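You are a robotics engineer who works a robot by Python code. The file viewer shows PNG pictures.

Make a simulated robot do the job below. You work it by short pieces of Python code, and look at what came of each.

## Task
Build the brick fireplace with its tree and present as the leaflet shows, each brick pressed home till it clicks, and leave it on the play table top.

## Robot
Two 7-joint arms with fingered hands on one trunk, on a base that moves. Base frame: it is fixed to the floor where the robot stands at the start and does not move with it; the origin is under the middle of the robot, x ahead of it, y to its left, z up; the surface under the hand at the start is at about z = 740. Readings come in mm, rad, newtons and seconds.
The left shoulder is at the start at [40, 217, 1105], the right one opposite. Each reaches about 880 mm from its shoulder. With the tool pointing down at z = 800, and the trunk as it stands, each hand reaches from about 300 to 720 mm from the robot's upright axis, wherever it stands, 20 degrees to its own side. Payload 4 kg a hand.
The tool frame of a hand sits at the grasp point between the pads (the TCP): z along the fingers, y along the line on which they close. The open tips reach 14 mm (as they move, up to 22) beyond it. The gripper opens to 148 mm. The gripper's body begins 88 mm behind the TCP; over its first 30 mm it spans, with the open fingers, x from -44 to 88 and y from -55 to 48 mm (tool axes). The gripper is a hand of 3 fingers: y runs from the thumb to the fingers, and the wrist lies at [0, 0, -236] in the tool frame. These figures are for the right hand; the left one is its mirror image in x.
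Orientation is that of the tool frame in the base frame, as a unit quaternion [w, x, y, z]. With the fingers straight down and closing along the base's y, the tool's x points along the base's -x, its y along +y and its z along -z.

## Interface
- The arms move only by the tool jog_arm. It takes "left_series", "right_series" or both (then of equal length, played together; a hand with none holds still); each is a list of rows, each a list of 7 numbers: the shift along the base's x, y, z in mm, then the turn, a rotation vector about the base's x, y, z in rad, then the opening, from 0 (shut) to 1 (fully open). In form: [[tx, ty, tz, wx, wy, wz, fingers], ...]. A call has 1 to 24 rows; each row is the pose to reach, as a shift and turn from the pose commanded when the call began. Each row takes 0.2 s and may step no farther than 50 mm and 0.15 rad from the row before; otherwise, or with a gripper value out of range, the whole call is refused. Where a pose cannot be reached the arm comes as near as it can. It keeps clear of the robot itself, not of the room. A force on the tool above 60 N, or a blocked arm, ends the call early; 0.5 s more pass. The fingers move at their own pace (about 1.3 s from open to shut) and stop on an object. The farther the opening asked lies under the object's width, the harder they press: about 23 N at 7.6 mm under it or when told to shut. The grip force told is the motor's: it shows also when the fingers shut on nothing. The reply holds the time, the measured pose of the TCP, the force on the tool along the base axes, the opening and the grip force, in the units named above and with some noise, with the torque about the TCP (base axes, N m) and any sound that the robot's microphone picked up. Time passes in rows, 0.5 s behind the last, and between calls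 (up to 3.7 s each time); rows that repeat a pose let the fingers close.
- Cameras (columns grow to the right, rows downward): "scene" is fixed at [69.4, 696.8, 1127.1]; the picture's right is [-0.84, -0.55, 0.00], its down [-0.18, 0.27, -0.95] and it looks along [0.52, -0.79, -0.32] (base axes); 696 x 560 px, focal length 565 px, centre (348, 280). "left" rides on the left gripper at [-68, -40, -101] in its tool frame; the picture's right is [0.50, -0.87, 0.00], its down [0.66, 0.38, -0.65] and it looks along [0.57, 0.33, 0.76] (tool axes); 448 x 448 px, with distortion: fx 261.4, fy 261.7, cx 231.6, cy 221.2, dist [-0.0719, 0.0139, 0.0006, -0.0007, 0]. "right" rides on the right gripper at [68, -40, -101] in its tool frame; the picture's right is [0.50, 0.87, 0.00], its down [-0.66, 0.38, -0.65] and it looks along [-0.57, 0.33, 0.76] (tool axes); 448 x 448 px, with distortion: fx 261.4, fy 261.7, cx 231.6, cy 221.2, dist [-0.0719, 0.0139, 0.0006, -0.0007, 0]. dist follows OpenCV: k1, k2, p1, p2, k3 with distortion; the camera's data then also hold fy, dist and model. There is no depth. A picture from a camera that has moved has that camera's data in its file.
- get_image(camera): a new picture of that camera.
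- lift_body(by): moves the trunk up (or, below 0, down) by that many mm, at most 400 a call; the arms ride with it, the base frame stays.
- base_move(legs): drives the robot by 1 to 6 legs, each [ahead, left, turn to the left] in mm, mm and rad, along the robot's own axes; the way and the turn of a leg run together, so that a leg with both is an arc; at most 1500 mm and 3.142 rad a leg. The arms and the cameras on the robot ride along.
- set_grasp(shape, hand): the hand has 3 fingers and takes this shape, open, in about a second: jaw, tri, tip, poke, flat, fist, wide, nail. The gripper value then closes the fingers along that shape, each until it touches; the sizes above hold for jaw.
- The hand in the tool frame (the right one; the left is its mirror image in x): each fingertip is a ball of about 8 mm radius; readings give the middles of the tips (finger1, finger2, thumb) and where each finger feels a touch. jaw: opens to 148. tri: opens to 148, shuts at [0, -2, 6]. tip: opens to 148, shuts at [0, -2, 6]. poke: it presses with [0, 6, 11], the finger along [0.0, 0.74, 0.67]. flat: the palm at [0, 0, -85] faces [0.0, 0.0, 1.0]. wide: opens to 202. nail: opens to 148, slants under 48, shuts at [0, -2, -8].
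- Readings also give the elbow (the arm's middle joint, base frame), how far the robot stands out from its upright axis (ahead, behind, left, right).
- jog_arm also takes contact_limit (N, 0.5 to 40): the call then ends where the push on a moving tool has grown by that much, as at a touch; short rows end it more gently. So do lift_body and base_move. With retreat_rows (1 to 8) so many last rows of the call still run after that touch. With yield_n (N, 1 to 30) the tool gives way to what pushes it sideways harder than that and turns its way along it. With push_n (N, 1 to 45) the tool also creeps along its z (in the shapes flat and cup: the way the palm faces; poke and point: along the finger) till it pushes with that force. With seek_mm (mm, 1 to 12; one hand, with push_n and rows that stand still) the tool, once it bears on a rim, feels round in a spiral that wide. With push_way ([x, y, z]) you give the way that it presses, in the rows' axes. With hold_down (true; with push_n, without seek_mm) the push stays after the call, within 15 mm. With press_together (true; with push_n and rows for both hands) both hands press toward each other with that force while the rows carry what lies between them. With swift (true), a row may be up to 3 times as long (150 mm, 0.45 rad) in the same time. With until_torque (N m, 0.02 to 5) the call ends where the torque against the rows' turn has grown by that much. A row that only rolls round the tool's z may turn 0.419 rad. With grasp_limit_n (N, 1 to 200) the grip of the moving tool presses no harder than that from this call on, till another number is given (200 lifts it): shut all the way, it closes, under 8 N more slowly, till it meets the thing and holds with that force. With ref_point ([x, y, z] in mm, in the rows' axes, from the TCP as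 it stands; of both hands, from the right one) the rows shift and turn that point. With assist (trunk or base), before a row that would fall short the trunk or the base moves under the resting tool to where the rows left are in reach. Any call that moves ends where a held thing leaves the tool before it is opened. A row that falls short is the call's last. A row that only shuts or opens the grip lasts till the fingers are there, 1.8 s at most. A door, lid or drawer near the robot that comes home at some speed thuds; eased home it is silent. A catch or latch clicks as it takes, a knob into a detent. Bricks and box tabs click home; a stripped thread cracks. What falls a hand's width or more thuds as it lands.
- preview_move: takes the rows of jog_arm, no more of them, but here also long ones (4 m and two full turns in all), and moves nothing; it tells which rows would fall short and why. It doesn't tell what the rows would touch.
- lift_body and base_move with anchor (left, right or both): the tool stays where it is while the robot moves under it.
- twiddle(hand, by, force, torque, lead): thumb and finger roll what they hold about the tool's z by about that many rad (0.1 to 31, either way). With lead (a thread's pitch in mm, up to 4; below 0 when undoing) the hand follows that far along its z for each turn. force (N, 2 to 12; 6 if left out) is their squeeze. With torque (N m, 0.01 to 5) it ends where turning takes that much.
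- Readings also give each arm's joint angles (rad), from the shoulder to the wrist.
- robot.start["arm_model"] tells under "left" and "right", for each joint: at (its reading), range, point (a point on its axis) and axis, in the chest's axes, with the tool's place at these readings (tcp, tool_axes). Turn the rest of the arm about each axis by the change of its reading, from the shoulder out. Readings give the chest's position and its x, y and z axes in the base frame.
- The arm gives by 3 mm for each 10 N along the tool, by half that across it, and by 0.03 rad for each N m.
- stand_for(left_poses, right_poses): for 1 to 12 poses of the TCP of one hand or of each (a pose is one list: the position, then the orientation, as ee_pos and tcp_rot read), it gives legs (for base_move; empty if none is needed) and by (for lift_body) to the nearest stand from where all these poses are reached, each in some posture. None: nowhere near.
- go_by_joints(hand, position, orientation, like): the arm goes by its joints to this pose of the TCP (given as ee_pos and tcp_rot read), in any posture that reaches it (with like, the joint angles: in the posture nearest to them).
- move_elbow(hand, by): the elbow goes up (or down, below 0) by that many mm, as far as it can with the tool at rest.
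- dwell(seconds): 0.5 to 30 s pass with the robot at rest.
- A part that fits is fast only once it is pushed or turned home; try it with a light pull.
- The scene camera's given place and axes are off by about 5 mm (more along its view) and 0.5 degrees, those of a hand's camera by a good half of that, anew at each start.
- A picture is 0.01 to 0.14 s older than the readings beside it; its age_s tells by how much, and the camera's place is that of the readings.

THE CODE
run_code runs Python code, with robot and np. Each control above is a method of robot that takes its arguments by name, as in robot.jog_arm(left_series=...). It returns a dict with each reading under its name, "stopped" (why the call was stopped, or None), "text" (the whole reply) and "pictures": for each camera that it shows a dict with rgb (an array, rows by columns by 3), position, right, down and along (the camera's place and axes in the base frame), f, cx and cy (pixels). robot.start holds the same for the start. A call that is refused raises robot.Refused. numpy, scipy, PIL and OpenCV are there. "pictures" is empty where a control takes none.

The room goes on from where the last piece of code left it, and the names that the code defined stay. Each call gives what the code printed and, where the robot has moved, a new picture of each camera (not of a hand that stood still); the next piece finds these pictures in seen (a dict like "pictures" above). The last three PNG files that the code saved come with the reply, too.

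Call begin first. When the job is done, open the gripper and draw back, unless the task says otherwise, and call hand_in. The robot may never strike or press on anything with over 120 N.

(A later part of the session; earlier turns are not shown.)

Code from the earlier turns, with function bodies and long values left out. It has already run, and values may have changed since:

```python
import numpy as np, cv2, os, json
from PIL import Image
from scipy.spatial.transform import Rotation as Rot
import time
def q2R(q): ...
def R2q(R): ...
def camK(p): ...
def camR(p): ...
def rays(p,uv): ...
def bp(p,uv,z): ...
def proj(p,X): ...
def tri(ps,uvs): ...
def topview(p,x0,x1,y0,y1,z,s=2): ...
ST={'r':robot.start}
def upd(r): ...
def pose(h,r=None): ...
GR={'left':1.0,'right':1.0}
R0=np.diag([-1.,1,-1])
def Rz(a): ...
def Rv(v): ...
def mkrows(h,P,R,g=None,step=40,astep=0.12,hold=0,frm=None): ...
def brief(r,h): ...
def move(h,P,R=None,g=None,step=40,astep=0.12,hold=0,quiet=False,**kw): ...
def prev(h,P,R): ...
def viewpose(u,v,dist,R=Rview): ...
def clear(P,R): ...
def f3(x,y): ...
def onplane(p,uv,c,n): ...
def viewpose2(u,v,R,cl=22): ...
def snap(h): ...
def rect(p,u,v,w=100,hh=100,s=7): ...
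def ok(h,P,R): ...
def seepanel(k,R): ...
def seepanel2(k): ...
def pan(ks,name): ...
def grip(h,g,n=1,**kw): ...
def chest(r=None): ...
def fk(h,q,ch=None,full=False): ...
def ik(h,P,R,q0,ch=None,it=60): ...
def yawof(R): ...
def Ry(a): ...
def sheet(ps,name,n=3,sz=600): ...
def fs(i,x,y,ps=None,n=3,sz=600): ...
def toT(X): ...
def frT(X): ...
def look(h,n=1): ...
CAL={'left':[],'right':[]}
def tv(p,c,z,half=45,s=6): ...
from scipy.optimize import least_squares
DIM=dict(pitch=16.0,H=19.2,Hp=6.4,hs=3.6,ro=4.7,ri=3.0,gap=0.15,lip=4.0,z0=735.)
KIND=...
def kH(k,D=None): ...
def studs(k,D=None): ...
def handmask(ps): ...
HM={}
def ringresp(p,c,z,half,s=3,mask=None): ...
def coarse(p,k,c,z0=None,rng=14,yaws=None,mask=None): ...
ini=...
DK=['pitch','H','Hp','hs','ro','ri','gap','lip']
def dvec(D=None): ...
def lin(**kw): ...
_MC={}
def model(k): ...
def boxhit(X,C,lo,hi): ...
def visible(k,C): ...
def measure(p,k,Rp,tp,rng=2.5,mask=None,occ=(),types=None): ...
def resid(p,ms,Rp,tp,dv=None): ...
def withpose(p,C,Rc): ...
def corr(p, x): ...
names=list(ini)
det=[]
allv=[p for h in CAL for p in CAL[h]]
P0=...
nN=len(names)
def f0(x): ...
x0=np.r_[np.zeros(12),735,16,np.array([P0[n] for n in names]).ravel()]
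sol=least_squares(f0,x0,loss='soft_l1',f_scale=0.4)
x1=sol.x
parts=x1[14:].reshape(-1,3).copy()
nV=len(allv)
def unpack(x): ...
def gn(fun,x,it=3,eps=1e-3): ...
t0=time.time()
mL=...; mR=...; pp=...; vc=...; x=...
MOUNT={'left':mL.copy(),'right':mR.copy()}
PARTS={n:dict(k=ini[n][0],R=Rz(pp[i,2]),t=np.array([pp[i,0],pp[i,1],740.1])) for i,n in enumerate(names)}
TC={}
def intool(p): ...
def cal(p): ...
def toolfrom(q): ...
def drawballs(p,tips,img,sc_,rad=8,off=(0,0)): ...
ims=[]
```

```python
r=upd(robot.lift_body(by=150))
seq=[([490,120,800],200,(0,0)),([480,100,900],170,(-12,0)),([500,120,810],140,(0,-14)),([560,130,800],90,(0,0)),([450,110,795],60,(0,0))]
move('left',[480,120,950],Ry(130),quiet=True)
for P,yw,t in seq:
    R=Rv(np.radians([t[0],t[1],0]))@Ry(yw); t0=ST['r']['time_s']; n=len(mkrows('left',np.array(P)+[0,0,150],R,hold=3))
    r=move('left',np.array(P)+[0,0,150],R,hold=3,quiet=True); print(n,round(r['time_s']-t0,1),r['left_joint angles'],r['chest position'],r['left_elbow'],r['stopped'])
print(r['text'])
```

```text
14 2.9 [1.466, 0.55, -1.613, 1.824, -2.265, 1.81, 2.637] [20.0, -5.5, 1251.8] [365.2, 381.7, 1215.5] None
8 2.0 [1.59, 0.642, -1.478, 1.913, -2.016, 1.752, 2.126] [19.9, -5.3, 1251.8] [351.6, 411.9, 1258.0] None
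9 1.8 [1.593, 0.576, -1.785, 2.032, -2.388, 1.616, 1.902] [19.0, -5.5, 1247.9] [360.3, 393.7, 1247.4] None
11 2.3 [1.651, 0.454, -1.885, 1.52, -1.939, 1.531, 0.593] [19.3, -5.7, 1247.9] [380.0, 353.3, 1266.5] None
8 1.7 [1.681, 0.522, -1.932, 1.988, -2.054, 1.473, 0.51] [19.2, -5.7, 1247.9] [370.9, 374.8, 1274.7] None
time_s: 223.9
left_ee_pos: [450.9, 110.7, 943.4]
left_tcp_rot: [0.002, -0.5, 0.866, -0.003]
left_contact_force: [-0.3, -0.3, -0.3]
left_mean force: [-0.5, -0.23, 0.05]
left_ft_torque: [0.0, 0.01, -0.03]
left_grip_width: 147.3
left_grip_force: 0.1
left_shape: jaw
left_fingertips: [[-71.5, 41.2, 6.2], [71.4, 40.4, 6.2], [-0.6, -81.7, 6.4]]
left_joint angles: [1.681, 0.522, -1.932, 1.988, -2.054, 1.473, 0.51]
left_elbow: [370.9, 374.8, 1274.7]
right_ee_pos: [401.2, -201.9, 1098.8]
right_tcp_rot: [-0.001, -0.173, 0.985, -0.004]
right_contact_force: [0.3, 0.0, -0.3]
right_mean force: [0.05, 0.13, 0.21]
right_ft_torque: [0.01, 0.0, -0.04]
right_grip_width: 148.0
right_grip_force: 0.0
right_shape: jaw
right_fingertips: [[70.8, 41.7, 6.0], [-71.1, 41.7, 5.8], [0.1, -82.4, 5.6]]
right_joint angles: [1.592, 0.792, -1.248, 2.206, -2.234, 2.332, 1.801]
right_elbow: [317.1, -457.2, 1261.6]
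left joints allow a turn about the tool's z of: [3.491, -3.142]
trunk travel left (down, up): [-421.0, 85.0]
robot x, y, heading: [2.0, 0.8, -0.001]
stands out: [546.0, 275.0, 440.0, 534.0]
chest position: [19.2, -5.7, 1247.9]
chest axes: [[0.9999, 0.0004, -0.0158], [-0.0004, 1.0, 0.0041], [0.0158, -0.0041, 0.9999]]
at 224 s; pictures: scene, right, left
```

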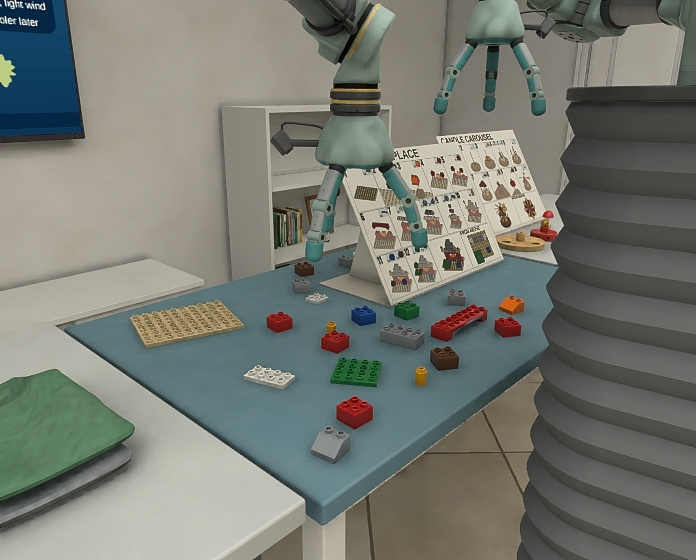

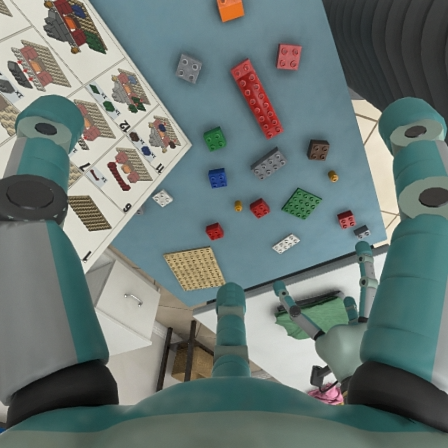

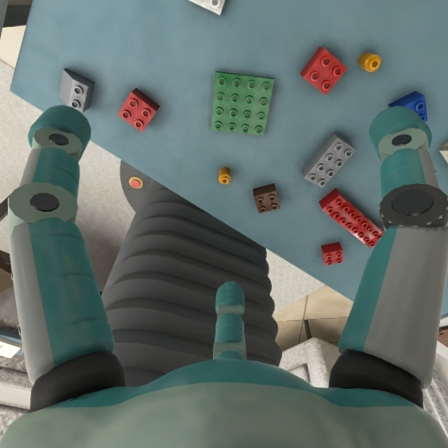

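```python
def fitpart(ps,k,R,t,dof='xyw',rngs=(3,2,1.3,1.0),occ=(),prior=None,types=None):
    R=R.copy(); t=np.array(t,float); t0_=t.copy(); R0_=R.copy()
    sel={'xyw':[0,1,5],'xyzw':[0,1,2,5],'all':[0,1,2,3,4,5],'xy':[0,1],'xyz':[0,1,2]}[dof]
    if k=='round': sel=[i for i in sel if i!=5]
    cz=np.array([0,0,kH(k)]); info=None
    for rng in rngs:
        mss=[(p,measure(p,k,R,t,rng,occ=occ,types=types)) for p in ps]; mss=[(p,m) for p,m in mss if m is not None and len(m['idx'])>5]
        if not mss: return R,t,dict(n=0,inl=0,med=9,q=0)
        w0=np.concatenate([m['w'] for p,m in mss])
        def app(y):
            z=np.zeros(6); z[sel]=y; Rn=Rv(np.radians(z[3:]))@R; return Rn,t+z[:3]+R@cz-Rn@cz
        def f(y):
            Rn,tn=app(y); return np.concatenate([resid(p,m,Rn,tn) for p,m in mss])
        y=np.zeros(len(sel)); r0=f(y); J=np.array([(f(1e-3*e)-r0)/1e-3 for e in np.eye(len(y))]).T
        pw=np.full(6,1e-3) if prior is None else 1/np.array(prior,float)**2
        cur=np.r_[t+R@cz-t0_-R0_@cz,np.degrees(Rot.from_matrix(R@R0_.T).as_rotvec())]
        for it in range(6):
            r=r0+J@y; w=w0/(1+(r/(0.35*rng))**2)/0.8**2
            Hh=J.T@(J*w[:,None])+np.diag(pw[sel]); y=y-np.linalg.solve(Hh,J.T@(w*r)+pw[sel]*(cur[sel]+y))
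        R,t=app(y); r=r0+J@y; nt=sum(m['ntot'] for p,m in mss)
        info=dict(n=nt,inl=int((np.abs(r)<0.5).sum()),med=round(float(np.median(np.abs(r))),2),q=round(float(w0[np.abs(r)<0.5].sum()/nt),2),sd=np.sqrt(np.diag(np.linalg.inv(Hh))))
    return R,t,info
def pyaw(R): return np.degrees(np.arctan2(R[1,0]-R[0,1],R[0,0]+R[1,1]))
def overlay(p,items,sc_=4,c=None,half=70,allpts=False):
    if c is None: c=proj(p,[items[0][2]+items[0][1]@[0,0,10]])[0]
    M=np.array([[sc_,0,(half-c[0])*sc_],[0,sc_,(half-c[1])*sc_]],float)
    im=cv2.warpAffine(p['rgb'],M,(int(2*half*sc_),)*2,flags=cv2.INTER_CUBIC)
    im=(255*(im/255.)**0.8).astype(np.uint8)
    for n_,(k,R,t) in enumerate(items):
        vis=visible(k,R.T@(np.array(p['position'])-t)); X=(model(k)['A'][vis]@dvec())@R.T+t
        for u in proj(p,X)@M[:,:2].T+M[:,2]:
            if abs(u).max()<5000: cv2.circle(im,(int(round(u[0])),int(round(u[1]))),1,(255,255,0) if n_==0 else (0,255,255),-1)
    return im[::-1,::-1] if p.get('h') else im
def tile(ims,name,n=4):
    ims=list(ims); n=min(n,len(ims))
    while len(ims)%n: ims.append(np.zeros_like(ims[0]))
    Image.fromarray(np.vstack([np.hstack(ims[i:i+n]) for i in range(0,len(ims),n)])).save(name)
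def inview(p,X,m=15):
    uv=proj(p,[X])[0]
    return m<uv[0]<448-m and m<uv[1]<448-m and not p.get('mask',HM[p['h']])[int(uv[1]),int(uv[0])]
def locate(ps,nme,k=None,c=None,rng=14,yaws=None,z0=None):
    k=k or PARTS[nme]['k']; c=PARTS[nme]['t'][:2] if c is None else c; z0=DIM['z0'] if z0 is None else z0
    ps=[p for p in ps if inview(p,[c[0],c[1],z0+kH(k)])]
    ps=sorted(ps,key=lambda p:np.linalg.norm(p['position']-np.r_[c[0],c[1],750]))[:4]
    best=None
    for p in ps[:3]:
        b=coarse(p,k,c,z0=z0,rng=rng,yaws=yaws)
        R,t,info=fitpart(ps,k,Rz(b[3]),[b[1],b[2],z0],rngs=(2.5,2,1.3,1.0))
        if best is None or info['q']>best[2]['q']: best=(R,t,info)
    if best is None: print(nme,'not in view'); return None
    R,t,info=best; PARTS[nme]=dict(k=k,R=R,t=t)
    print(nme,t,'yaw %.1f'%pyaw(R),len(ps),info)
    return overlay(ps[0],[(k,R,t)],3,half=60)
cv_=[corr(corr(p,MOUNT[p['h']]),vc[vi]) for vi,p in enumerate(allv)]
move('left',[470,200,900],Ry(0),hold=3); n1=cal(look('left'))
move('left',[400,240,860],Ry(60),hold=3); n2=cal(look('left'))
move('left',[450,330,1000],Ry(60))
move('right',[370,-230,900],Ry(0),hold=3); n3=cal(look('right'))
move('right',[400,-200,880],Ry(150),hold=3); n4=cal(look('right'))
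move('right',[400,-250,1000],Ry(100))
late=cv_[9:]+[n1,n2,n3,n4]
ims=[locate(late,n,k,c,rng=18) for n,k,c in [('red2','b22',(525,35)),('y1','round',(365,68)),('y2','round',(562,3)),('slope1','slope',(378,262)),('arch','arch',(393,-135)),('red4','b22',(320,-165)),('orange','slope',(349,-268)),('gray22','b22',(443,-243)),('white22','p22',(673,-107)),('grayb','b22',(730,-133))]]
tile([i for i in ims if i is not None],'a.png',5)
```

```text
left t=226 P [468.8 200.7 901.7] rot [ 0.    0.   -0.23] F [0.4, 0.0, 0.7] w 147.3 gf 0.1 stop None []
left t=229 P [400.2 239.2 860.3] rot [ 0.36  0.24 60.41] F [0.1, 0.3, 0.2] w 147.3 gf 0.0 stop None []
left t=230 P [450.6 331.2 998.6] rot [-0.48 -0.12 59.84] F [-0.3, -0.2, 0.1] w 147.3 gf 0.2 stop None []
right t=233 P [ 367.7 -228.1  901.3] rot [0.   0.11 0.11] F [0.0, -0.7, -0.1] w 148.0 gf 0.0 stop None []
right t=239 P [ 400.  -199.5  880. ] rot [  0.     0.31 149.98] F [0.0, -0.5, -1.5] w 148.0 gf 0.1 stop None []
right t=242 P [ 398.8 -248.5 1000.2] rot [ 0.   -0.13 99.82] F [0.3, 0.1, 0.3] w 148.0 gf 0.0 stop None []
red2 [525.93  42.2  740.1 ] yaw 87.6 4 {'n': 587, 'inl': 519, 'med': 0.21, 'q': 0.81, 'sd': array([0.03, 0.03, 0.15])}
y1 [364.99  69.68 740.1 ] yaw 0.0 4 {'n': 220, 'inl': 208, 'med': 0.19, 'q': 0.84, 'sd': array([0.06, 0.06])}
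y2 [558.03   6.85 740.1 ] yaw 0.0 4 {'n': 248, 'inl': 214, 'med': 0.26, 'q': 0.79, 'sd': array([0.05, 0.05])}
slope1 [378.57 249.36 740.1 ] yaw 0.2 4 {'n': 550, 'inl': 294, 'med': 0.3, 'q': 0.41, 'sd': array([0.13, 0.11, 0.66])}
arch [ 396.   -139.85  740.1 ] yaw 80.9 4 {'n': 1763, 'inl': 1343, 'med': 0.26, 'q': 0.71, 'sd': array([0.04, 0.05, 0.05])}
red4 [ 322.32 -164.41  740.1 ] yaw 46.9 4 {'n': 644, 'inl': 530, 'med': 0.25, 'q': 0.74, 'sd': array([0.07, 0.07, 0.33])}
orange [ 349.32 -268.04  740.1 ] yaw 156.2 4 {'n': 496, 'inl': 353, 'med': 0.27, 'q': 0.64, 'sd': array([0.08, 0.09, 0.42])}
gray22 [ 449.2  -248.11  740.1 ] yaw 25.7 4 {'n': 474, 'inl': 389, 'med': 0.24, 'q': 0.72, 'sd': array([0.07, 0.07, 0.31])}
white22 [ 672.65 -109.54  740.1 ] yaw 85.8 2 {'n': 314, 'inl': 211, 'med': 0.25, 'q': 0.6, 'sd': array([0.24, 0.17, 0.98])}
grayb [ 731.25 -136.22  740.1 ] yaw 49.5 2 {'n': 365, 'inl': 189, 'med': 0.23, 'q': 0.41, 'sd': array([0.3 , 0.22, 0.88])}
at 242 s; pictures: scene, right, left, a.png
```

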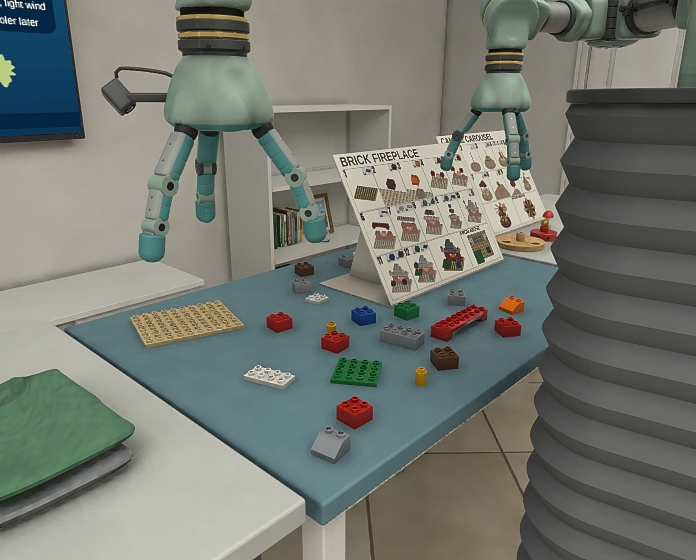

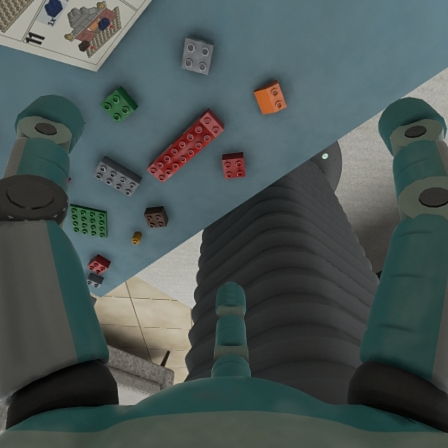

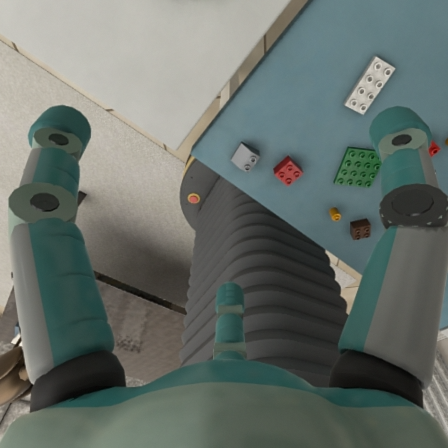

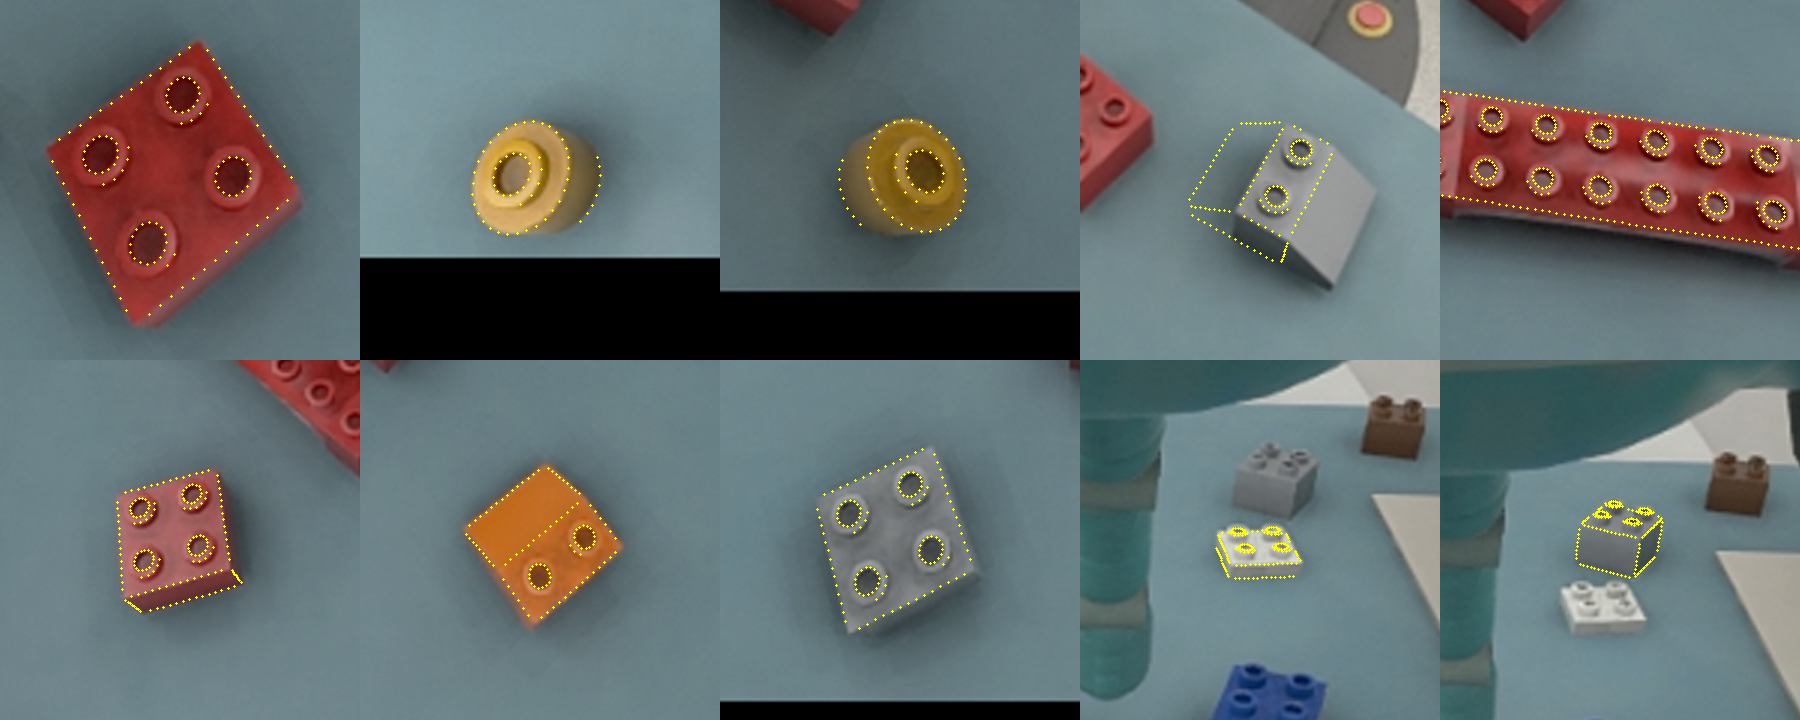

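```python
best=None
for lip in (3,4,5,6,7):
    DIM['lip']=lip; _MC.clear()
    ps=[p for p in late if inview(p,[378,265,755]) and np.linalg.norm(p['position']-[378,265,755])<290]
    R,t,info=fitpart(ps,'slope',Rz(180.2),[378.5,265.4,740.1]); print(lip,t,pyaw(R),info)
    if best is None or info['q']>best[0]: best=(info['q'],lip,R,t)
DIM['lip']=best[1]; _MC.clear(); PARTS['slope1'].update(R=best[2],t=best[3])
CMD={}; LOG=[]
def est(h,p=None):
    p=p or look(h); P1,R1=pose(h); P2,R2=toolfrom(cal(p))
    return 0.3*P1+0.7*P2,Rv(0.7*Rot.from_matrix(R2@R1.T).as_rotvec())@R1
def sync(h): CMD[h]=est(h); return CMD[h]
def extra(r):
    keys=set(robot.start.keys())
    return [l for l in r['text'].split('\n') if l.split(':')[0] not in keys and 'mean force' not in l and 'joints allow' not in l and l.strip()]
def brief(r,h):
    P,R=pose(h,r); yw=yawof(R); tilt=np.degrees(Rot.from_matrix(R@Ry(yw).T).as_rotvec())[:2]
    print(h[0],'t=%.0f'%r['time_s'],'P',P,'yaw %.1f'%yw,tilt,'F',r.get(h+'_mean force',r[h+'_contact_force']),'w',r[h+'_grip_width'],'gf',r[h+'_grip_force'],extra(r))
def jog(h,rows,**kw):
    r=upd(robot.jog_arm(**{h+'_series':[[float(x) for x in q] for q in rows]},**kw)); LOG.append((h,rows[-1],kw,r['text']))
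    GR[h]=float(rows[-1][6])
    if r['stopped'] or 'out of reach' in r['text'] or 'push_n' in kw or 'yield_n' in kw: sync(h)
    else:
        P,R=CMD[h]; CMD[h]=(P+np.array(rows[-1][:3]),Rv(rows[-1][3:6])@R)
    return r
def go(h,P,R=None,g=None,step=35,astep=0.12,hold=0,quiet=True,check=True,**kw):
    if R is None: R=CMD[h][1]
    P=np.array(P,float)
    for it in range(6):
        rows=mkrows(h,P,R,g,step,astep,0,frm=CMD[h]); last=len(rows)+hold<=24
        rows=(rows+[rows[-1]]*hold)[:24]
        if check and (np.linalg.norm(rows[-1][:3])>30 or np.linalg.norm(rows[-1][3:6])>0.15):
            t=robot.preview_move(**{h+'_series':[[float(x) for x in q] for q in rows]})['text']
            if 'every row is in reach' not in t: raise RuntimeError('reach: '+t)
        r=jog(h,rows,**kw)
        if last or r['stopped']: break
    if not quiet or r['stopped'] or extra(r): brief(r,h)
    return r
def rel(h,dP,dR=None,**kw):
    P,R=CMD[h]; return go(h,P+np.array(dP,float),R if dR is None else dR@R,**kw)
def grip(h,g,n=2,**kw): return jog(h,[[0,0,0,0,0,0,g]]*n,**kw)
def fingerspheres(rr):
    # rr: radius of the tips (finger1,finger2,thumb); tool frame
    out=[]
    for a,r_ in zip((30,150,270),np.broadcast_to(rr,3)):
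        f=np.clip((82-r_)/58,0,1.3); u=np.array([np.cos(np.radians(a)),np.sin(np.radians(a)),0])
        dip=(r_+15*f-1*(1-f),-17+6*f); pip=(66-11*f,-48+6*f)
        ch=[(r_,6,8.5),((2*r_+dip[0])/3,(12+dip[1])/3,10.5),((r_+2*dip[0])/3,(6+2*dip[1])/3,11),(dip[0],dip[1],10.5),((dip[0]+pip[0])/2,(dip[1]+pip[1])/2,9.5),(pip[0],pip[1],12.5)]
        for q,z,rad in ch: out.append(np.r_[u*q+[0,0,z],rad])
    return np.array(out)
def clearance(P,R,rr,skip=()):
    sp=fingerspheres(rr); X=sp[:,:3]@R.T+P; best=(999,None)
    for n,o in PARTS.items():
        if n in skip: continue
        nx,ny,_=KIND[o['k']]; Y=(X-o['t'])@o['R']
        hi=np.array([nx*8,ny*8,kH(o['k'])]); lo=np.array([-hi[0],-hi[1],0])
        dd_=np.linalg.norm(np.maximum(0,np.maximum(lo-Y,Y-hi)),axis=1)-sp[:,3]
        st=studs(o['k']); dr=np.maximum(0,np.linalg.norm(Y[:,None,:2]-st[None,:,:2],axis=2)-4.7); dz=np.maximum(0,Y[:,2:3]-st[0,2])
        dd_=np.minimum(dd_,np.hypot(dr,dz).min(1)-sp[:,3])
        if dd_.min()<best[0]: best=(round(float(dd_.min()),1),n)
    return best
r=upd(robot.lift_body(by=-120))
for h in ('left','right'): sync(h)
o=PARTS['gray22']
for k in range(-1,3):
    yw=pyaw(o['R'])+90*k; R=Ry(yw); P=o['t']+R@[0,17,0]+[0,0,18.5]
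    print(yw,P,clearance(P,R,47,['gray22']),clear(P,R))
```

```text
3 [378.59 264.97 740.1 ] -179.63650648452838 {'n': 137, 'inl': 120, 'med': 0.11, 'q': 0.74, 'sd': array([0.12, 0.1 , 0.54])}
4 [378.6  264.97 740.1 ] -179.66003260816592 {'n': 135, 'inl': 124, 'med': 0.12, 'q': 0.77, 'sd': array([0.12, 0.1 , 0.53])}
5 [378.6  264.96 740.1 ] -179.67242755484645 {'n': 135, 'inl': 127, 'med': 0.11, 'q': 0.8, 'sd': array([0.11, 0.1 , 0.5 ])}
6 [378.65 264.96 740.1 ] -179.85294322159976 {'n': 135, 'inl': 132, 'med': 0.11, 'q': 0.83, 'sd': array([0.11, 0.1 , 0.49])}
7 [378.72 264.96 740.1 ] 179.85938981525237 {'n': 133, 'inl': 130, 'med': 0.09, 'q': 0.82, 'sd': array([0.11, 0.1 , 0.49])}
-64.27659898901868 [ 464.52 -240.73  758.6 ] (29.7, 'green') (np.float64(-22.899470358234236), np.float64(744.6))
25.723401010981323 [ 441.82 -232.79  758.6 ] (14.2, 'arch') (np.float64(25.698941770371526), np.float64(744.6))
115.72340101098132 [ 433.89 -255.49  758.6 ] (11.6, 'arch') (np.float64(13.541700148246667), np.float64(744.6))
205.72340101098132 [ 456.58 -263.42  758.6 ] (23.2, 'arch') (np.float64(-25.064458592311226), np.float64(744.6))
at 244 s; pictures: scene, right, left
```

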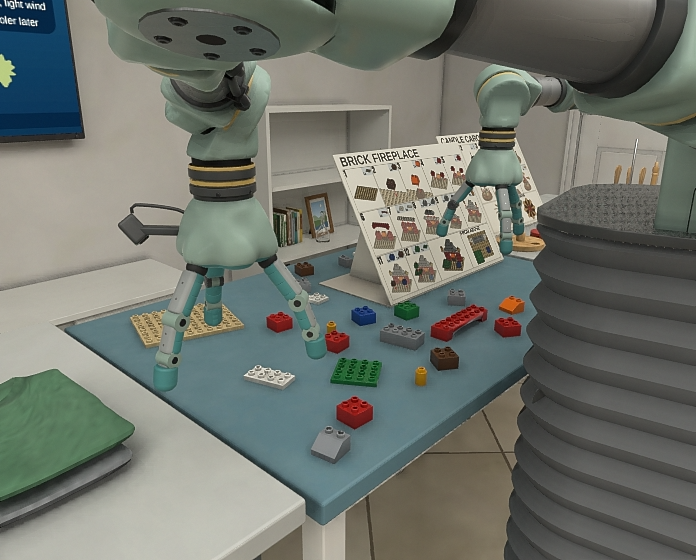

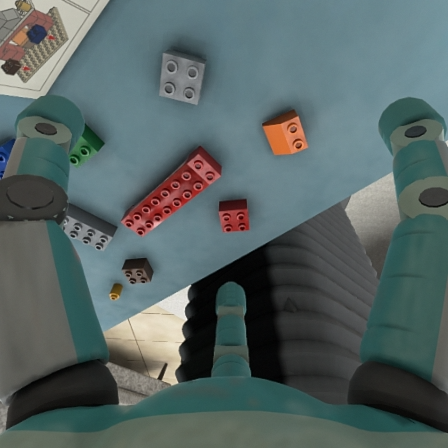

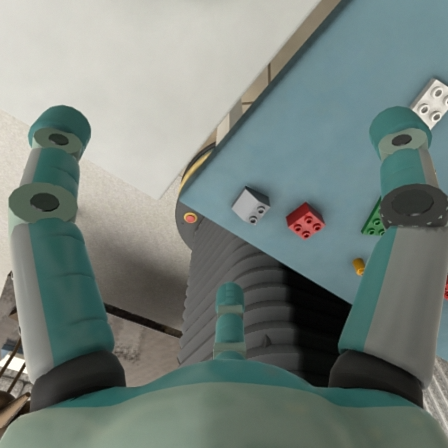

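```python
DIM['lip']=6.3; _MC.clear()
h='right'; o=PARTS['gray22']; R=Ry(pyaw(o['R'])); P=o['t']+R@[0,17,0]+[0,0,18.5]
go(h,[P[0]-10,P[1],880],R,g=0.53)
go(h,P+[0,0,45],R,hold=3)
p=cal(look(h)); p['mask']=np.zeros((448,448),bool); print(CMD[h][0],toolfrom(p)[0])
im0=locate([p],'gray22',rng=6)
o=PARTS['gray22']; P=o['t']+R@[0,17,0]+[0,0,18.5]
go(h,P,R,step=10,hold=2,contact_limit=4,quiet=False)
p1=look(h)
ims=[p1['rgb']]
for g in (0.4,0.3,0.15,0.0):
    r=grip(h,g,3,grasp_limit_n=6); print(g,r['right_fingertips'],r['right_grip_width'],r['right_grip_force'],extra(r)); ims.append(look(h)['rgb'])
tile([cv2.resize(i[110:310,130:330][::-1,::-1],(600,600),interpolation=cv2.INTER_CUBIC) for i in ims],'a.png',3)
```

```text
[ 441.82 -232.79  803.6 ] [ 443.4  -233.44  801.52]
gray22 [ 449.82 -248.17  740.1 ] yaw 25.6 1 {'n': 167, 'inl': 155, 'med': 0.14, 'q': 0.8, 'sd': array([0.07, 0.07, 0.31])}
r t=250 P [ 442.1 -233.4  757.1] yaw 26.0 [0.03 0.36] F [0.31, 0.33, -0.01] w 77.6 gf 0.1 []
0.4 [[31.8, 19.2, 6.0], [-32.1, 19.5, 5.2], [-0.2, -37.0, 6.3]] 59.1 0.0 []
0.3 [[25.3, 15.3, 5.7], [-25.5, 13.9, 5.5], [-0.1, -30.4, 5.7]] 44.3 0.1 []
0.15 [[21.5, 11.6, 5.1], [-21.8, 12.4, 5.3], [0.4, -23.8, 4.8]] 35.8 6.7 ['right_touch: [[17.0, 12.0, 5.1], [-15.5, 12.1, 5.5], [0.4, -20.2, 5.1]]']
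0.0 [[21.5, 11.6, 5.1], [-21.8, 12.4, 5.3], [0.4, -23.8, 4.8]] 35.8 6.1 ['right_touch: [[16.2, 11.8, 4.7], [-15.5, 11.6, 4.9], [0.0, -17.3, 5.1]]']
at 255 s; pictures: scene, right, a.png
```

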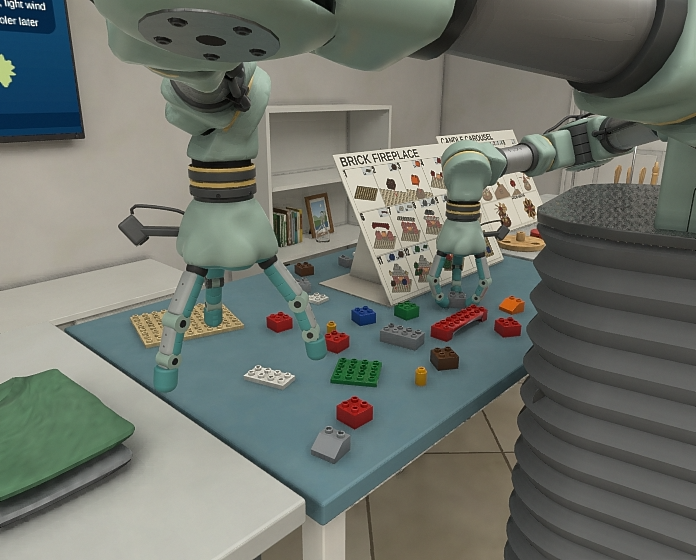

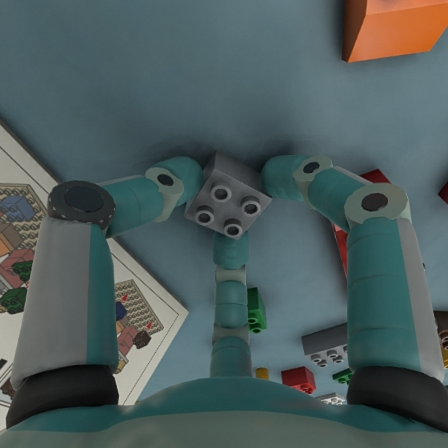

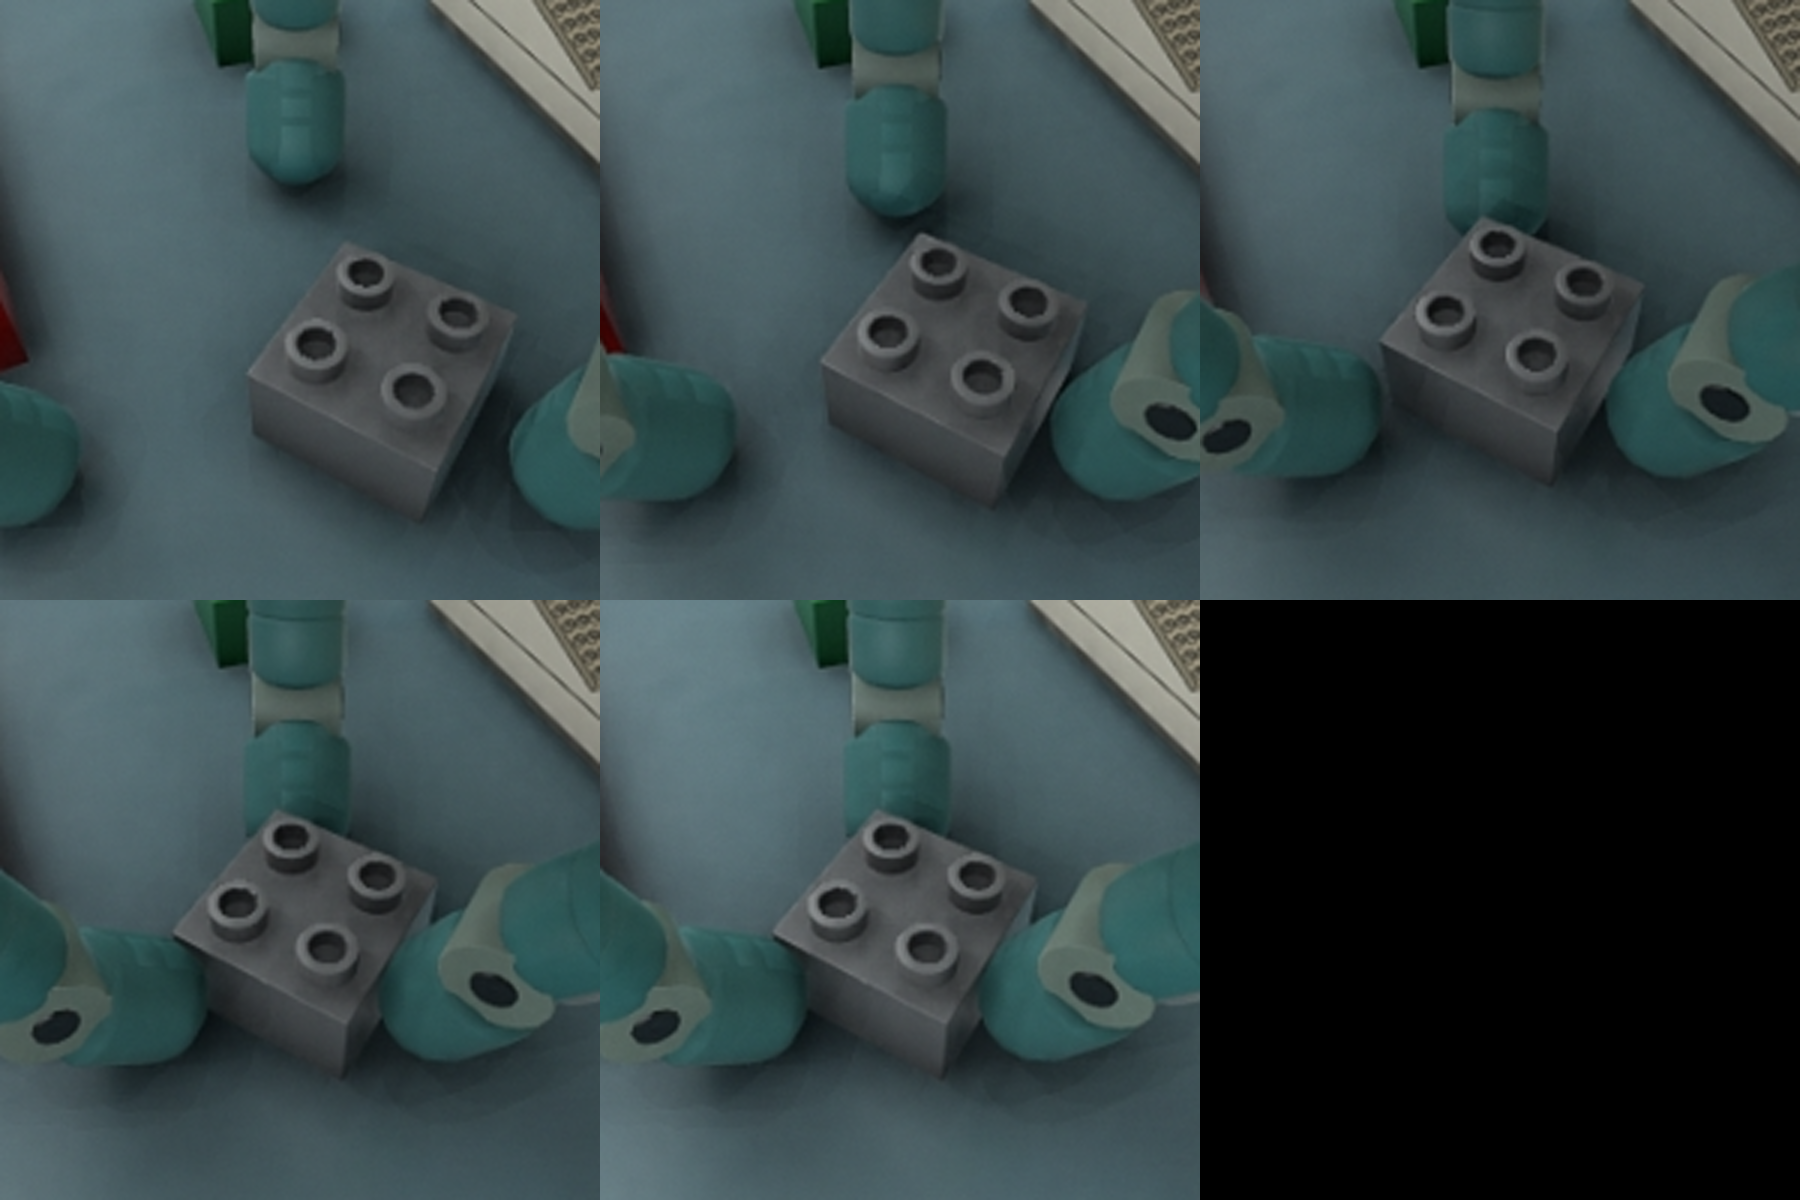

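```python
def fmask(p,zmax=None):
    """mask of the fingers at their present opening; the far finger's last link is left out when something is held"""
    h=p['h']; q=intool(p); tips=p['tips']; m=np.zeros((448,448),np.uint8)
    sx=1 if h=='right' else -1
    rr=np.hypot(tips[:,0],tips[:,1]); 
    for fi,a in enumerate((30,150,270)):
        r_=rr[fi]; f=np.clip((82-r_)/58,0,1.35); u=np.array([sx*np.cos(np.radians(a)),np.sin(np.radians(a)),0]); dz=tips[fi,2]-6
        ch=np.array([(r_+2*min(f,1),4+dz,8.5),(r_+7*f,-3+2*f+dz,11.5),(r_+15*f-1*(1-f),-17+6*f+dz*0.5,12),(66-11*f-dz*0.5,-48+6*f,14.5),(38,-88,15)])
        for s in range(4):
            if fi==1 and zmax is not None and s<2: continue
            for w in np.linspace(0,1,6):
                c=ch[s]*(1-w)+ch[s+1]*w; X=u*c[0]+[0,0,c[1]]; v=X-q['position']; v/=np.linalg.norm(v); a1=np.cross(v,[0.3,0.5,0.8]); a1/=np.linalg.norm(a1); b1=np.cross(v,a1)
                th=np.linspace(0,2*np.pi,20); uv=proj(q,X+c[2]*(np.outer(np.cos(th),a1)+np.outer(np.sin(th),b1))); uv=uv[uv[:,0]>-5000]
                if len(uv)>2: cv2.fillConvexPoly(m,cv2.convexHull(uv.astype(np.int32)),1)
    m[352 if h=='left' else 372:]=1
    return m>0
def look(h,n=1,held=False):
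    ps=[snap(h) for i in range(n)]
    p=dict(ps[-1])
    if n>1: p['rgb']=np.mean([q['rgb'] for q in ps],0).round().astype(np.uint8)
    p['tool']=pose(h); p['h']=h; p['tips']=np.array(ST['r'][h+'_fingertips']); p['mask']=fmask(p,0 if held else None); return p
HELD={}
def inhand(h,k,Rg,tg,p=None,show=None,search=True):
    """pose of the held part in the tool frame; Rg,tg a guess"""
    p=p or look(h,2,True); q=intool(p); res=[]
    starts=[(0,0,0)]+([(2,0,0),(-2,0,0),(0,2,0),(0,-2,0),(0,0,5),(0,0,-5)] if search else [])
    for dx,dy,dw in starts:
        R,t,info=fitpart([q],k,Rz(dw)@Rg,tg+[dx,dy,0],'xyw',rngs=(4,3,2))
        R,t,info=fitpart([q],k,R,t,'all',rngs=(2.5,2,1.5,1.2,1.0),prior=[5,5,2,4,4,10]); res.append((info['q'],R,t,info))
    _,R,t,info=max(res,key=lambda a:a[0])
    Rw=R0@R; yw=pyaw(Rw); tl=np.degrees(Rot.from_matrix(Rw@Rz(-yw)).as_rotvec())[:2]
    print('in hand',k,'t',t,'yaw %.1f'%yw,'tilt',tl,info)
    HELD[h]=(k,R,t)
    return overlay(q,[(k,R,t)],4,c=(231,205),half=75)
h='right'; ims=[]
ims.append(inhand(h,'b22',R0.copy(),np.array([0,-2,17.])))
r=grip(h,0,3,grasp_limit_n=200); brief(r,h); print(r['right_fingertips'])
ims.append(inhand(h,*HELD[h]))
rel(h,[0,0,40],step=10,hold=3,quiet=False)
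ims.append(inhand(h,*HELD[h]))
p=look(h,1,True); im=p['rgb'].copy(); im[p['mask']]=im[p['mask']]*0.6+[100,0,0]; ims.append(cv2.resize(im,(600,600)))
tile(ims,'a.png',2)
```

```text
in hand b22 t [ 0.44 -2.88 16.15] yaw -1.1 tilt [-0.12 -0.73] {'n': 154, 'inl': 148, 'med': 0.12, 'q': 0.86, 'sd': array([0.27, 0.16, 0.38, 0.49, 0.47, 0.32])}
r t=256 P [ 442.2 -233.3  757.1] yaw 26.0 [0.03 0.36] F [0.47, -0.18, -0.21] w 34.3 gf 23.0 ['right_touch: [[16.1, 12.1, 5.2], [-15.5, 12.5, 4.6], [-0.6, -16.7, 4.6]]']
[[21.3, 12.1, 5.7], [-20.5, 11.7, 4.6], [0.3, -21.4, 5.3]]
in hand b22 t [ 0.73 -1.65 15.54] yaw -0.3 tilt [-0.38 -0.58] {'n': 157, 'inl': 150, 'med': 0.15, 'q': 0.85, 'sd': array([0.25, 0.15, 0.36, 0.44, 0.46, 0.31])}
r t=257 P [ 443.1 -232.9  797.2] yaw 26.0 [0.06 0.25] F [-0.17, 0.41, 0.23] w 34.3 gf 23.0 ['right_touch: [[16.1, 12.5, 5.6], [-16.8, 12.3, 4.4], [-0.2, -16.7, 5.3]]']
in hand b22 t [ 0.33 -1.35 15.83] yaw -0.8 tilt [-0.51 -0.43] {'n': 158, 'inl': 141, 'med': 0.13, 'q': 0.77, 'sd': array([0.27, 0.15, 0.39, 0.47, 0.46, 0.33])}
at 257 s; pictures: scene, right, a.png
```

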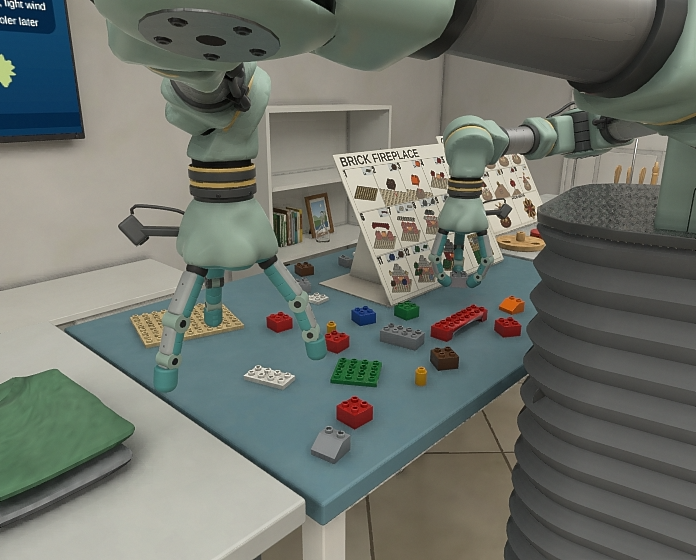

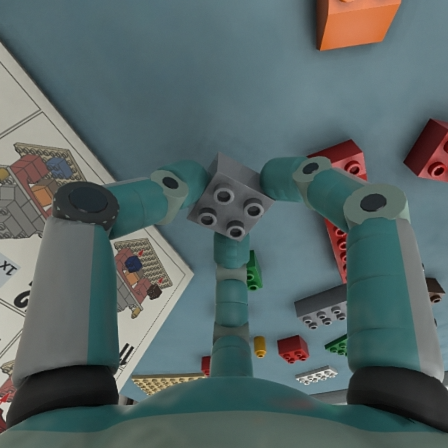

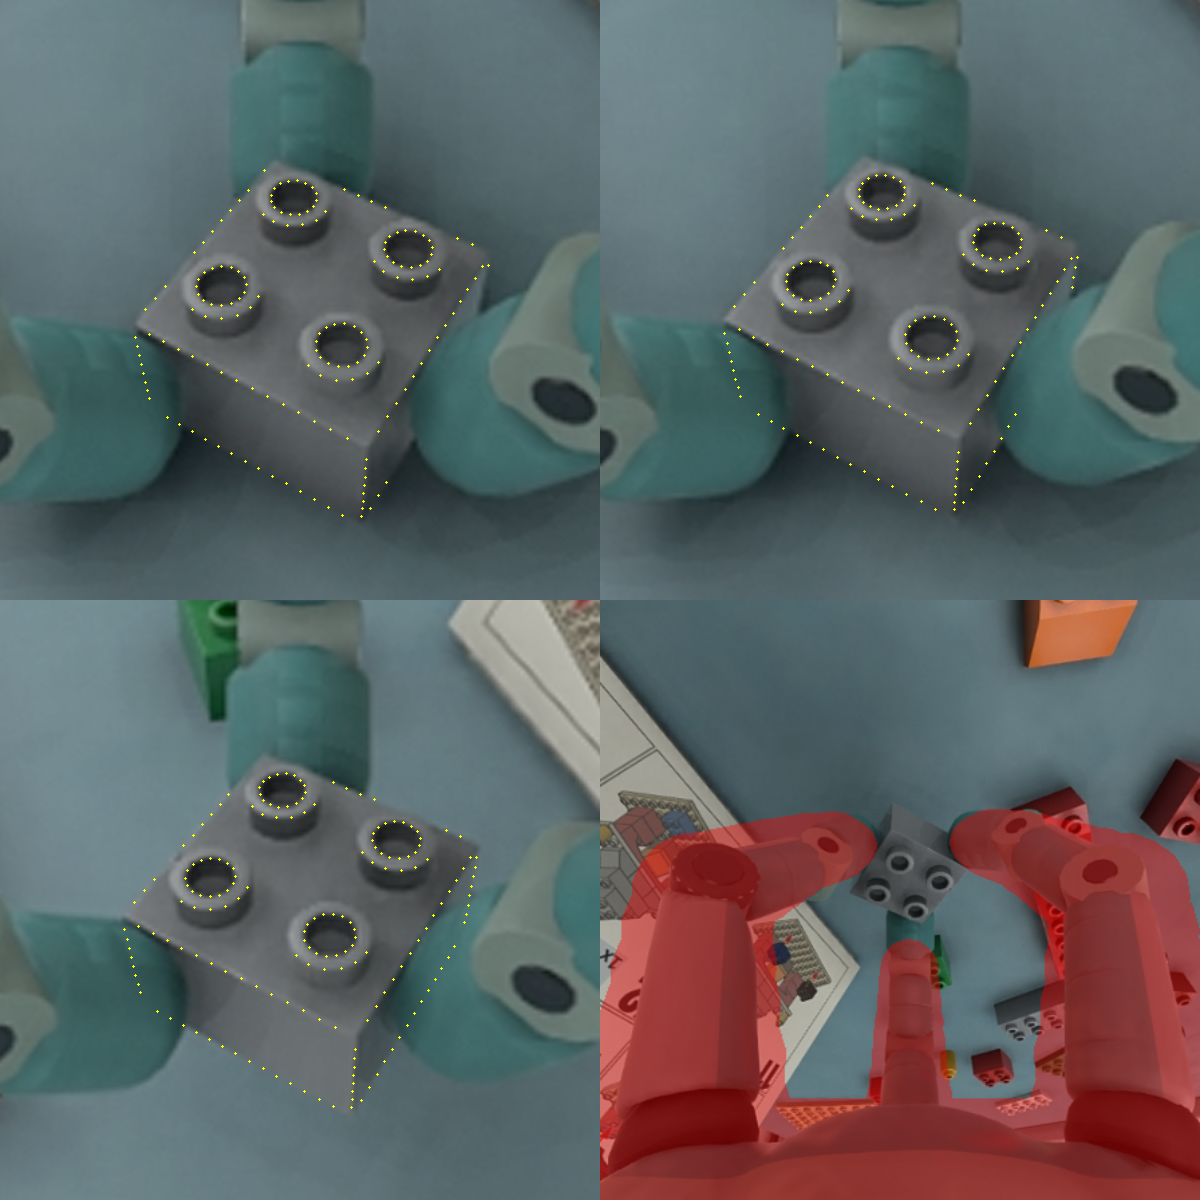

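```python
h='right'
r=rel(h,[0,0,-36],step=12); r=rel(h,[0,0,-8],step=1,contact_limit=3,quiet=False); print(CMD[h][0])
grip(h,0.4,3); rel(h,[0,0,60],step=15,hold=2)
ims=[locate([cal(look(h))],'gray22',rng=22)]
go(h,[340,-390,830],Ry(0),g=0.22,hold=2)
for sh,g,z in [('jaw',0.22,760),('jaw',0.45,760),('nail',0.22,750),('tip',0.22,760)]:
    upd(robot.set_grasp(shape=sh,hand=h)); grip(h,g,2)
    go(h,[340,-390,z],step=20,contact_limit=5)
    r=rel(h,[0,0,-12],step=0.7,contact_limit=2.5,quiet=False); print(sh,g,CMD[h][0],r['right_fingertips'])
    r=upd(robot.dwell(seconds=0.6)); brief(r,h)
    rel(h,[0,0,40],step=15)
upd(robot.set_grasp(shape='jaw',hand=h)); GR[h]=1.0
tile(ims,'a.png')
```

```text
r t=258 P [ 444.2 -233.3  762.1] yaw 26.0 [0.03 0.36] F [0.4, 0.9, 0.3] w 34.4 gf 23.3 ['right_touch: [[15.5, 11.9, 5.3], [-16.4, 11.7, 5.5], [-0.6, -17.3, 5.0]]']
r t=260 P [ 442.9 -232.9  756.2] yaw 26.0 [0.15 0.39] F [1.3, 0.0, 0.8] w 34.3 gf 23.2 ['right_touch: [[15.7, 12.1, 4.7], [-15.4, 13.2, 5.4], [-0.9, -15.7, 5.1]]', "stopped in row 8 (right hand): the force on the tool changed by as much as was asked; the commanded pose now lies on the row's line, as far along as the tool got"]
[ 442.61 -233.81  756.54]
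gray22 [ 443.35 -234.54  740.1 ] yaw 26.0 1 {'n': 171, 'inl': 158, 'med': 0.13, 'q': 0.84, 'sd': array([0.07, 0.07, 0.32])}
r t=276 P [ 340.7 -389.   756.7] yaw 0.0 [-0.23  0.11] F [-0.1, 1.1, -0.4] w 33.0 gf 0.0 ["stopped in row 11 (right hand): the force on the tool changed by as much as was asked; the commanded pose now lies on the row's line, as far along as the tool got"]
jaw 0.22 [ 339.59 -389.38  755.56] [[20.1, 11.7, 5.2], [-20.7, 12.1, 5.7], [0.3, -24.2, 6.2]]
r t=276 P [ 340.7 -389.   756.7] yaw -0.1 [-0.23  0.11] F [-0.34, -0.11, 0.49] w 33.3 gf 0.1 []
r t=285 P [ 339.7 -389.3  754.3] yaw -0.1 [-0.23  0.11] F [0.2, 0.0, -0.3] w 67.1 gf 0.1 ["stopped in row 9 (right hand): the force on the tool changed by as much as was asked; the commanded pose now lies on the row's line, as far along as the tool got"]
jaw 0.45 [ 339.97 -389.9   755.03] [[35.6, 21.4, 5.8], [-36.2, 20.6, 6.4], [-0.4, -40.5, 5.7]]
r t=286 P [ 342.1 -389.4  756.4] yaw -0.1 [-0.23  0.11] F [0.05, -0.12, 0.22] w 67.3 gf 0.0 []
r t=297 P [ 339.8 -390.4  739.7] yaw -0.1 [-0.23  0.  ] F [-0.4, -0.4, 0.3] w 32.7 gf 0.1 ['right_touch: [-, [-16.6, 9.9, -0.6], -]']
nail 0.22 [ 340. -390.  738.] [[21.9, 11.3, -8.2], [-19.9, 12.4, -7.8], [0.5, -24.2, -8.1]]
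r t=297 P [ 339.7 -390.3  739.6] yaw -0.1 [-0.23  0.11] F [-0.45, 0.1, 0.69] w 33.0 gf 0.0 ['right_touch: [-, [-16.0, 12.3, 0.0], -]']
r t=306 P [ 340.6 -390.7  756.1] yaw -0.1 [-0.23  0.11] F [-0.1, 0.4, 0.8] w 32.5 gf 0.1 ["stopped in row 11 (right hand): the force on the tool changed by as much as was asked; the commanded pose now lies on the row's line, as far along as the tool got"]
tip 0.22 [ 340.63 -388.82  755.98] [[21.4, 12.7, 6.4], [-20.7, 11.5, 6.0], [0.0, -23.9, 7.0]]
r t=307 P [ 340.3 -389.9  755.3] yaw -0.1 [-0.23  0.11] F [-0.1, -0.02, 0.03] w 32.5 gf 0.1 []
at 309 s; pictures: scene, right, a.png
```

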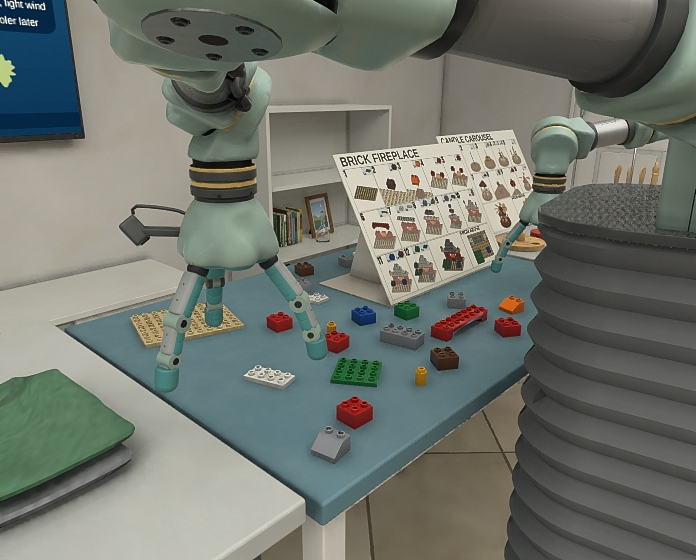

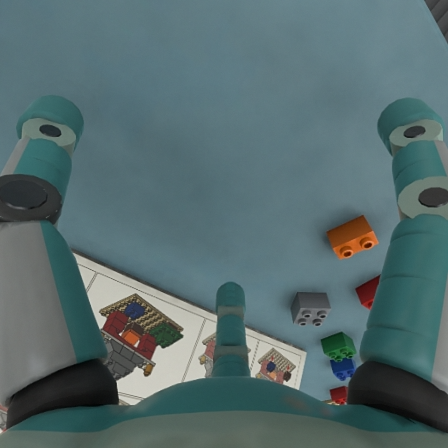

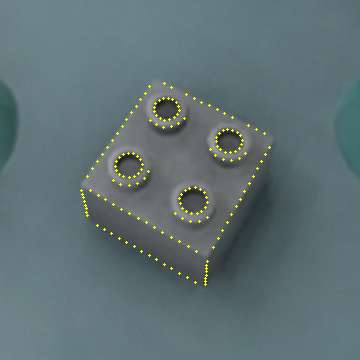

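```python
go('right',[380,-300,900],Ry(0))
h='left'; sync(h); o=PARTS['white24']; R=Ry(pyaw(o['R']))
go(h,[530,185,880],R)
upd(robot.set_grasp(shape='nail',hand=h)); GR[h]=1.0
P=o['t']+R@[0,7.2,0]
go(h,P+[0,0,50],R,g=0.45,hold=4)
p=cal(look(h)); print(CMD[h][0],toolfrom(p)[0],pose(h)[0])
ims=[locate([p],'white24',rng=6)]
for g in (0.42,0.39,0.36,0.33):
    r=grip(h,g,2); print(g,r['left_fingertips'],r['left_grip_width'])
tile(ims,'a.png')
```

```text
[542.54 184.24 790.1 ] [546.15 181.34 790.93] [545.3 181.7 790.9]
white24 [543.33 176.61 740.1 ] yaw 7.4 1 {'n': 268, 'inl': 263, 'med': 0.16, 'q': 0.92, 'sd': array([0.06, 0.05, 0.15])}
0.42 [[-28.9, 17.0, -0.1], [28.0, 16.1, -0.2], [-0.4, -34.2, 0.7]] 62.4
0.39 [[-29.8, 16.8, -3.3], [30.4, 16.3, -2.7], [-0.4, -36.6, -2.1]] 56.2
0.36 [[-27.0, 16.5, -4.7], [27.3, 16.0, -6.2], [0.8, -33.0, -6.3]] 52.3
0.33 [[-26.4, 15.6, -6.9], [26.4, 14.8, -7.8], [0.1, -31.9, -6.8]] 46.3
at 320 s; pictures: scene, right, left, a.png
```

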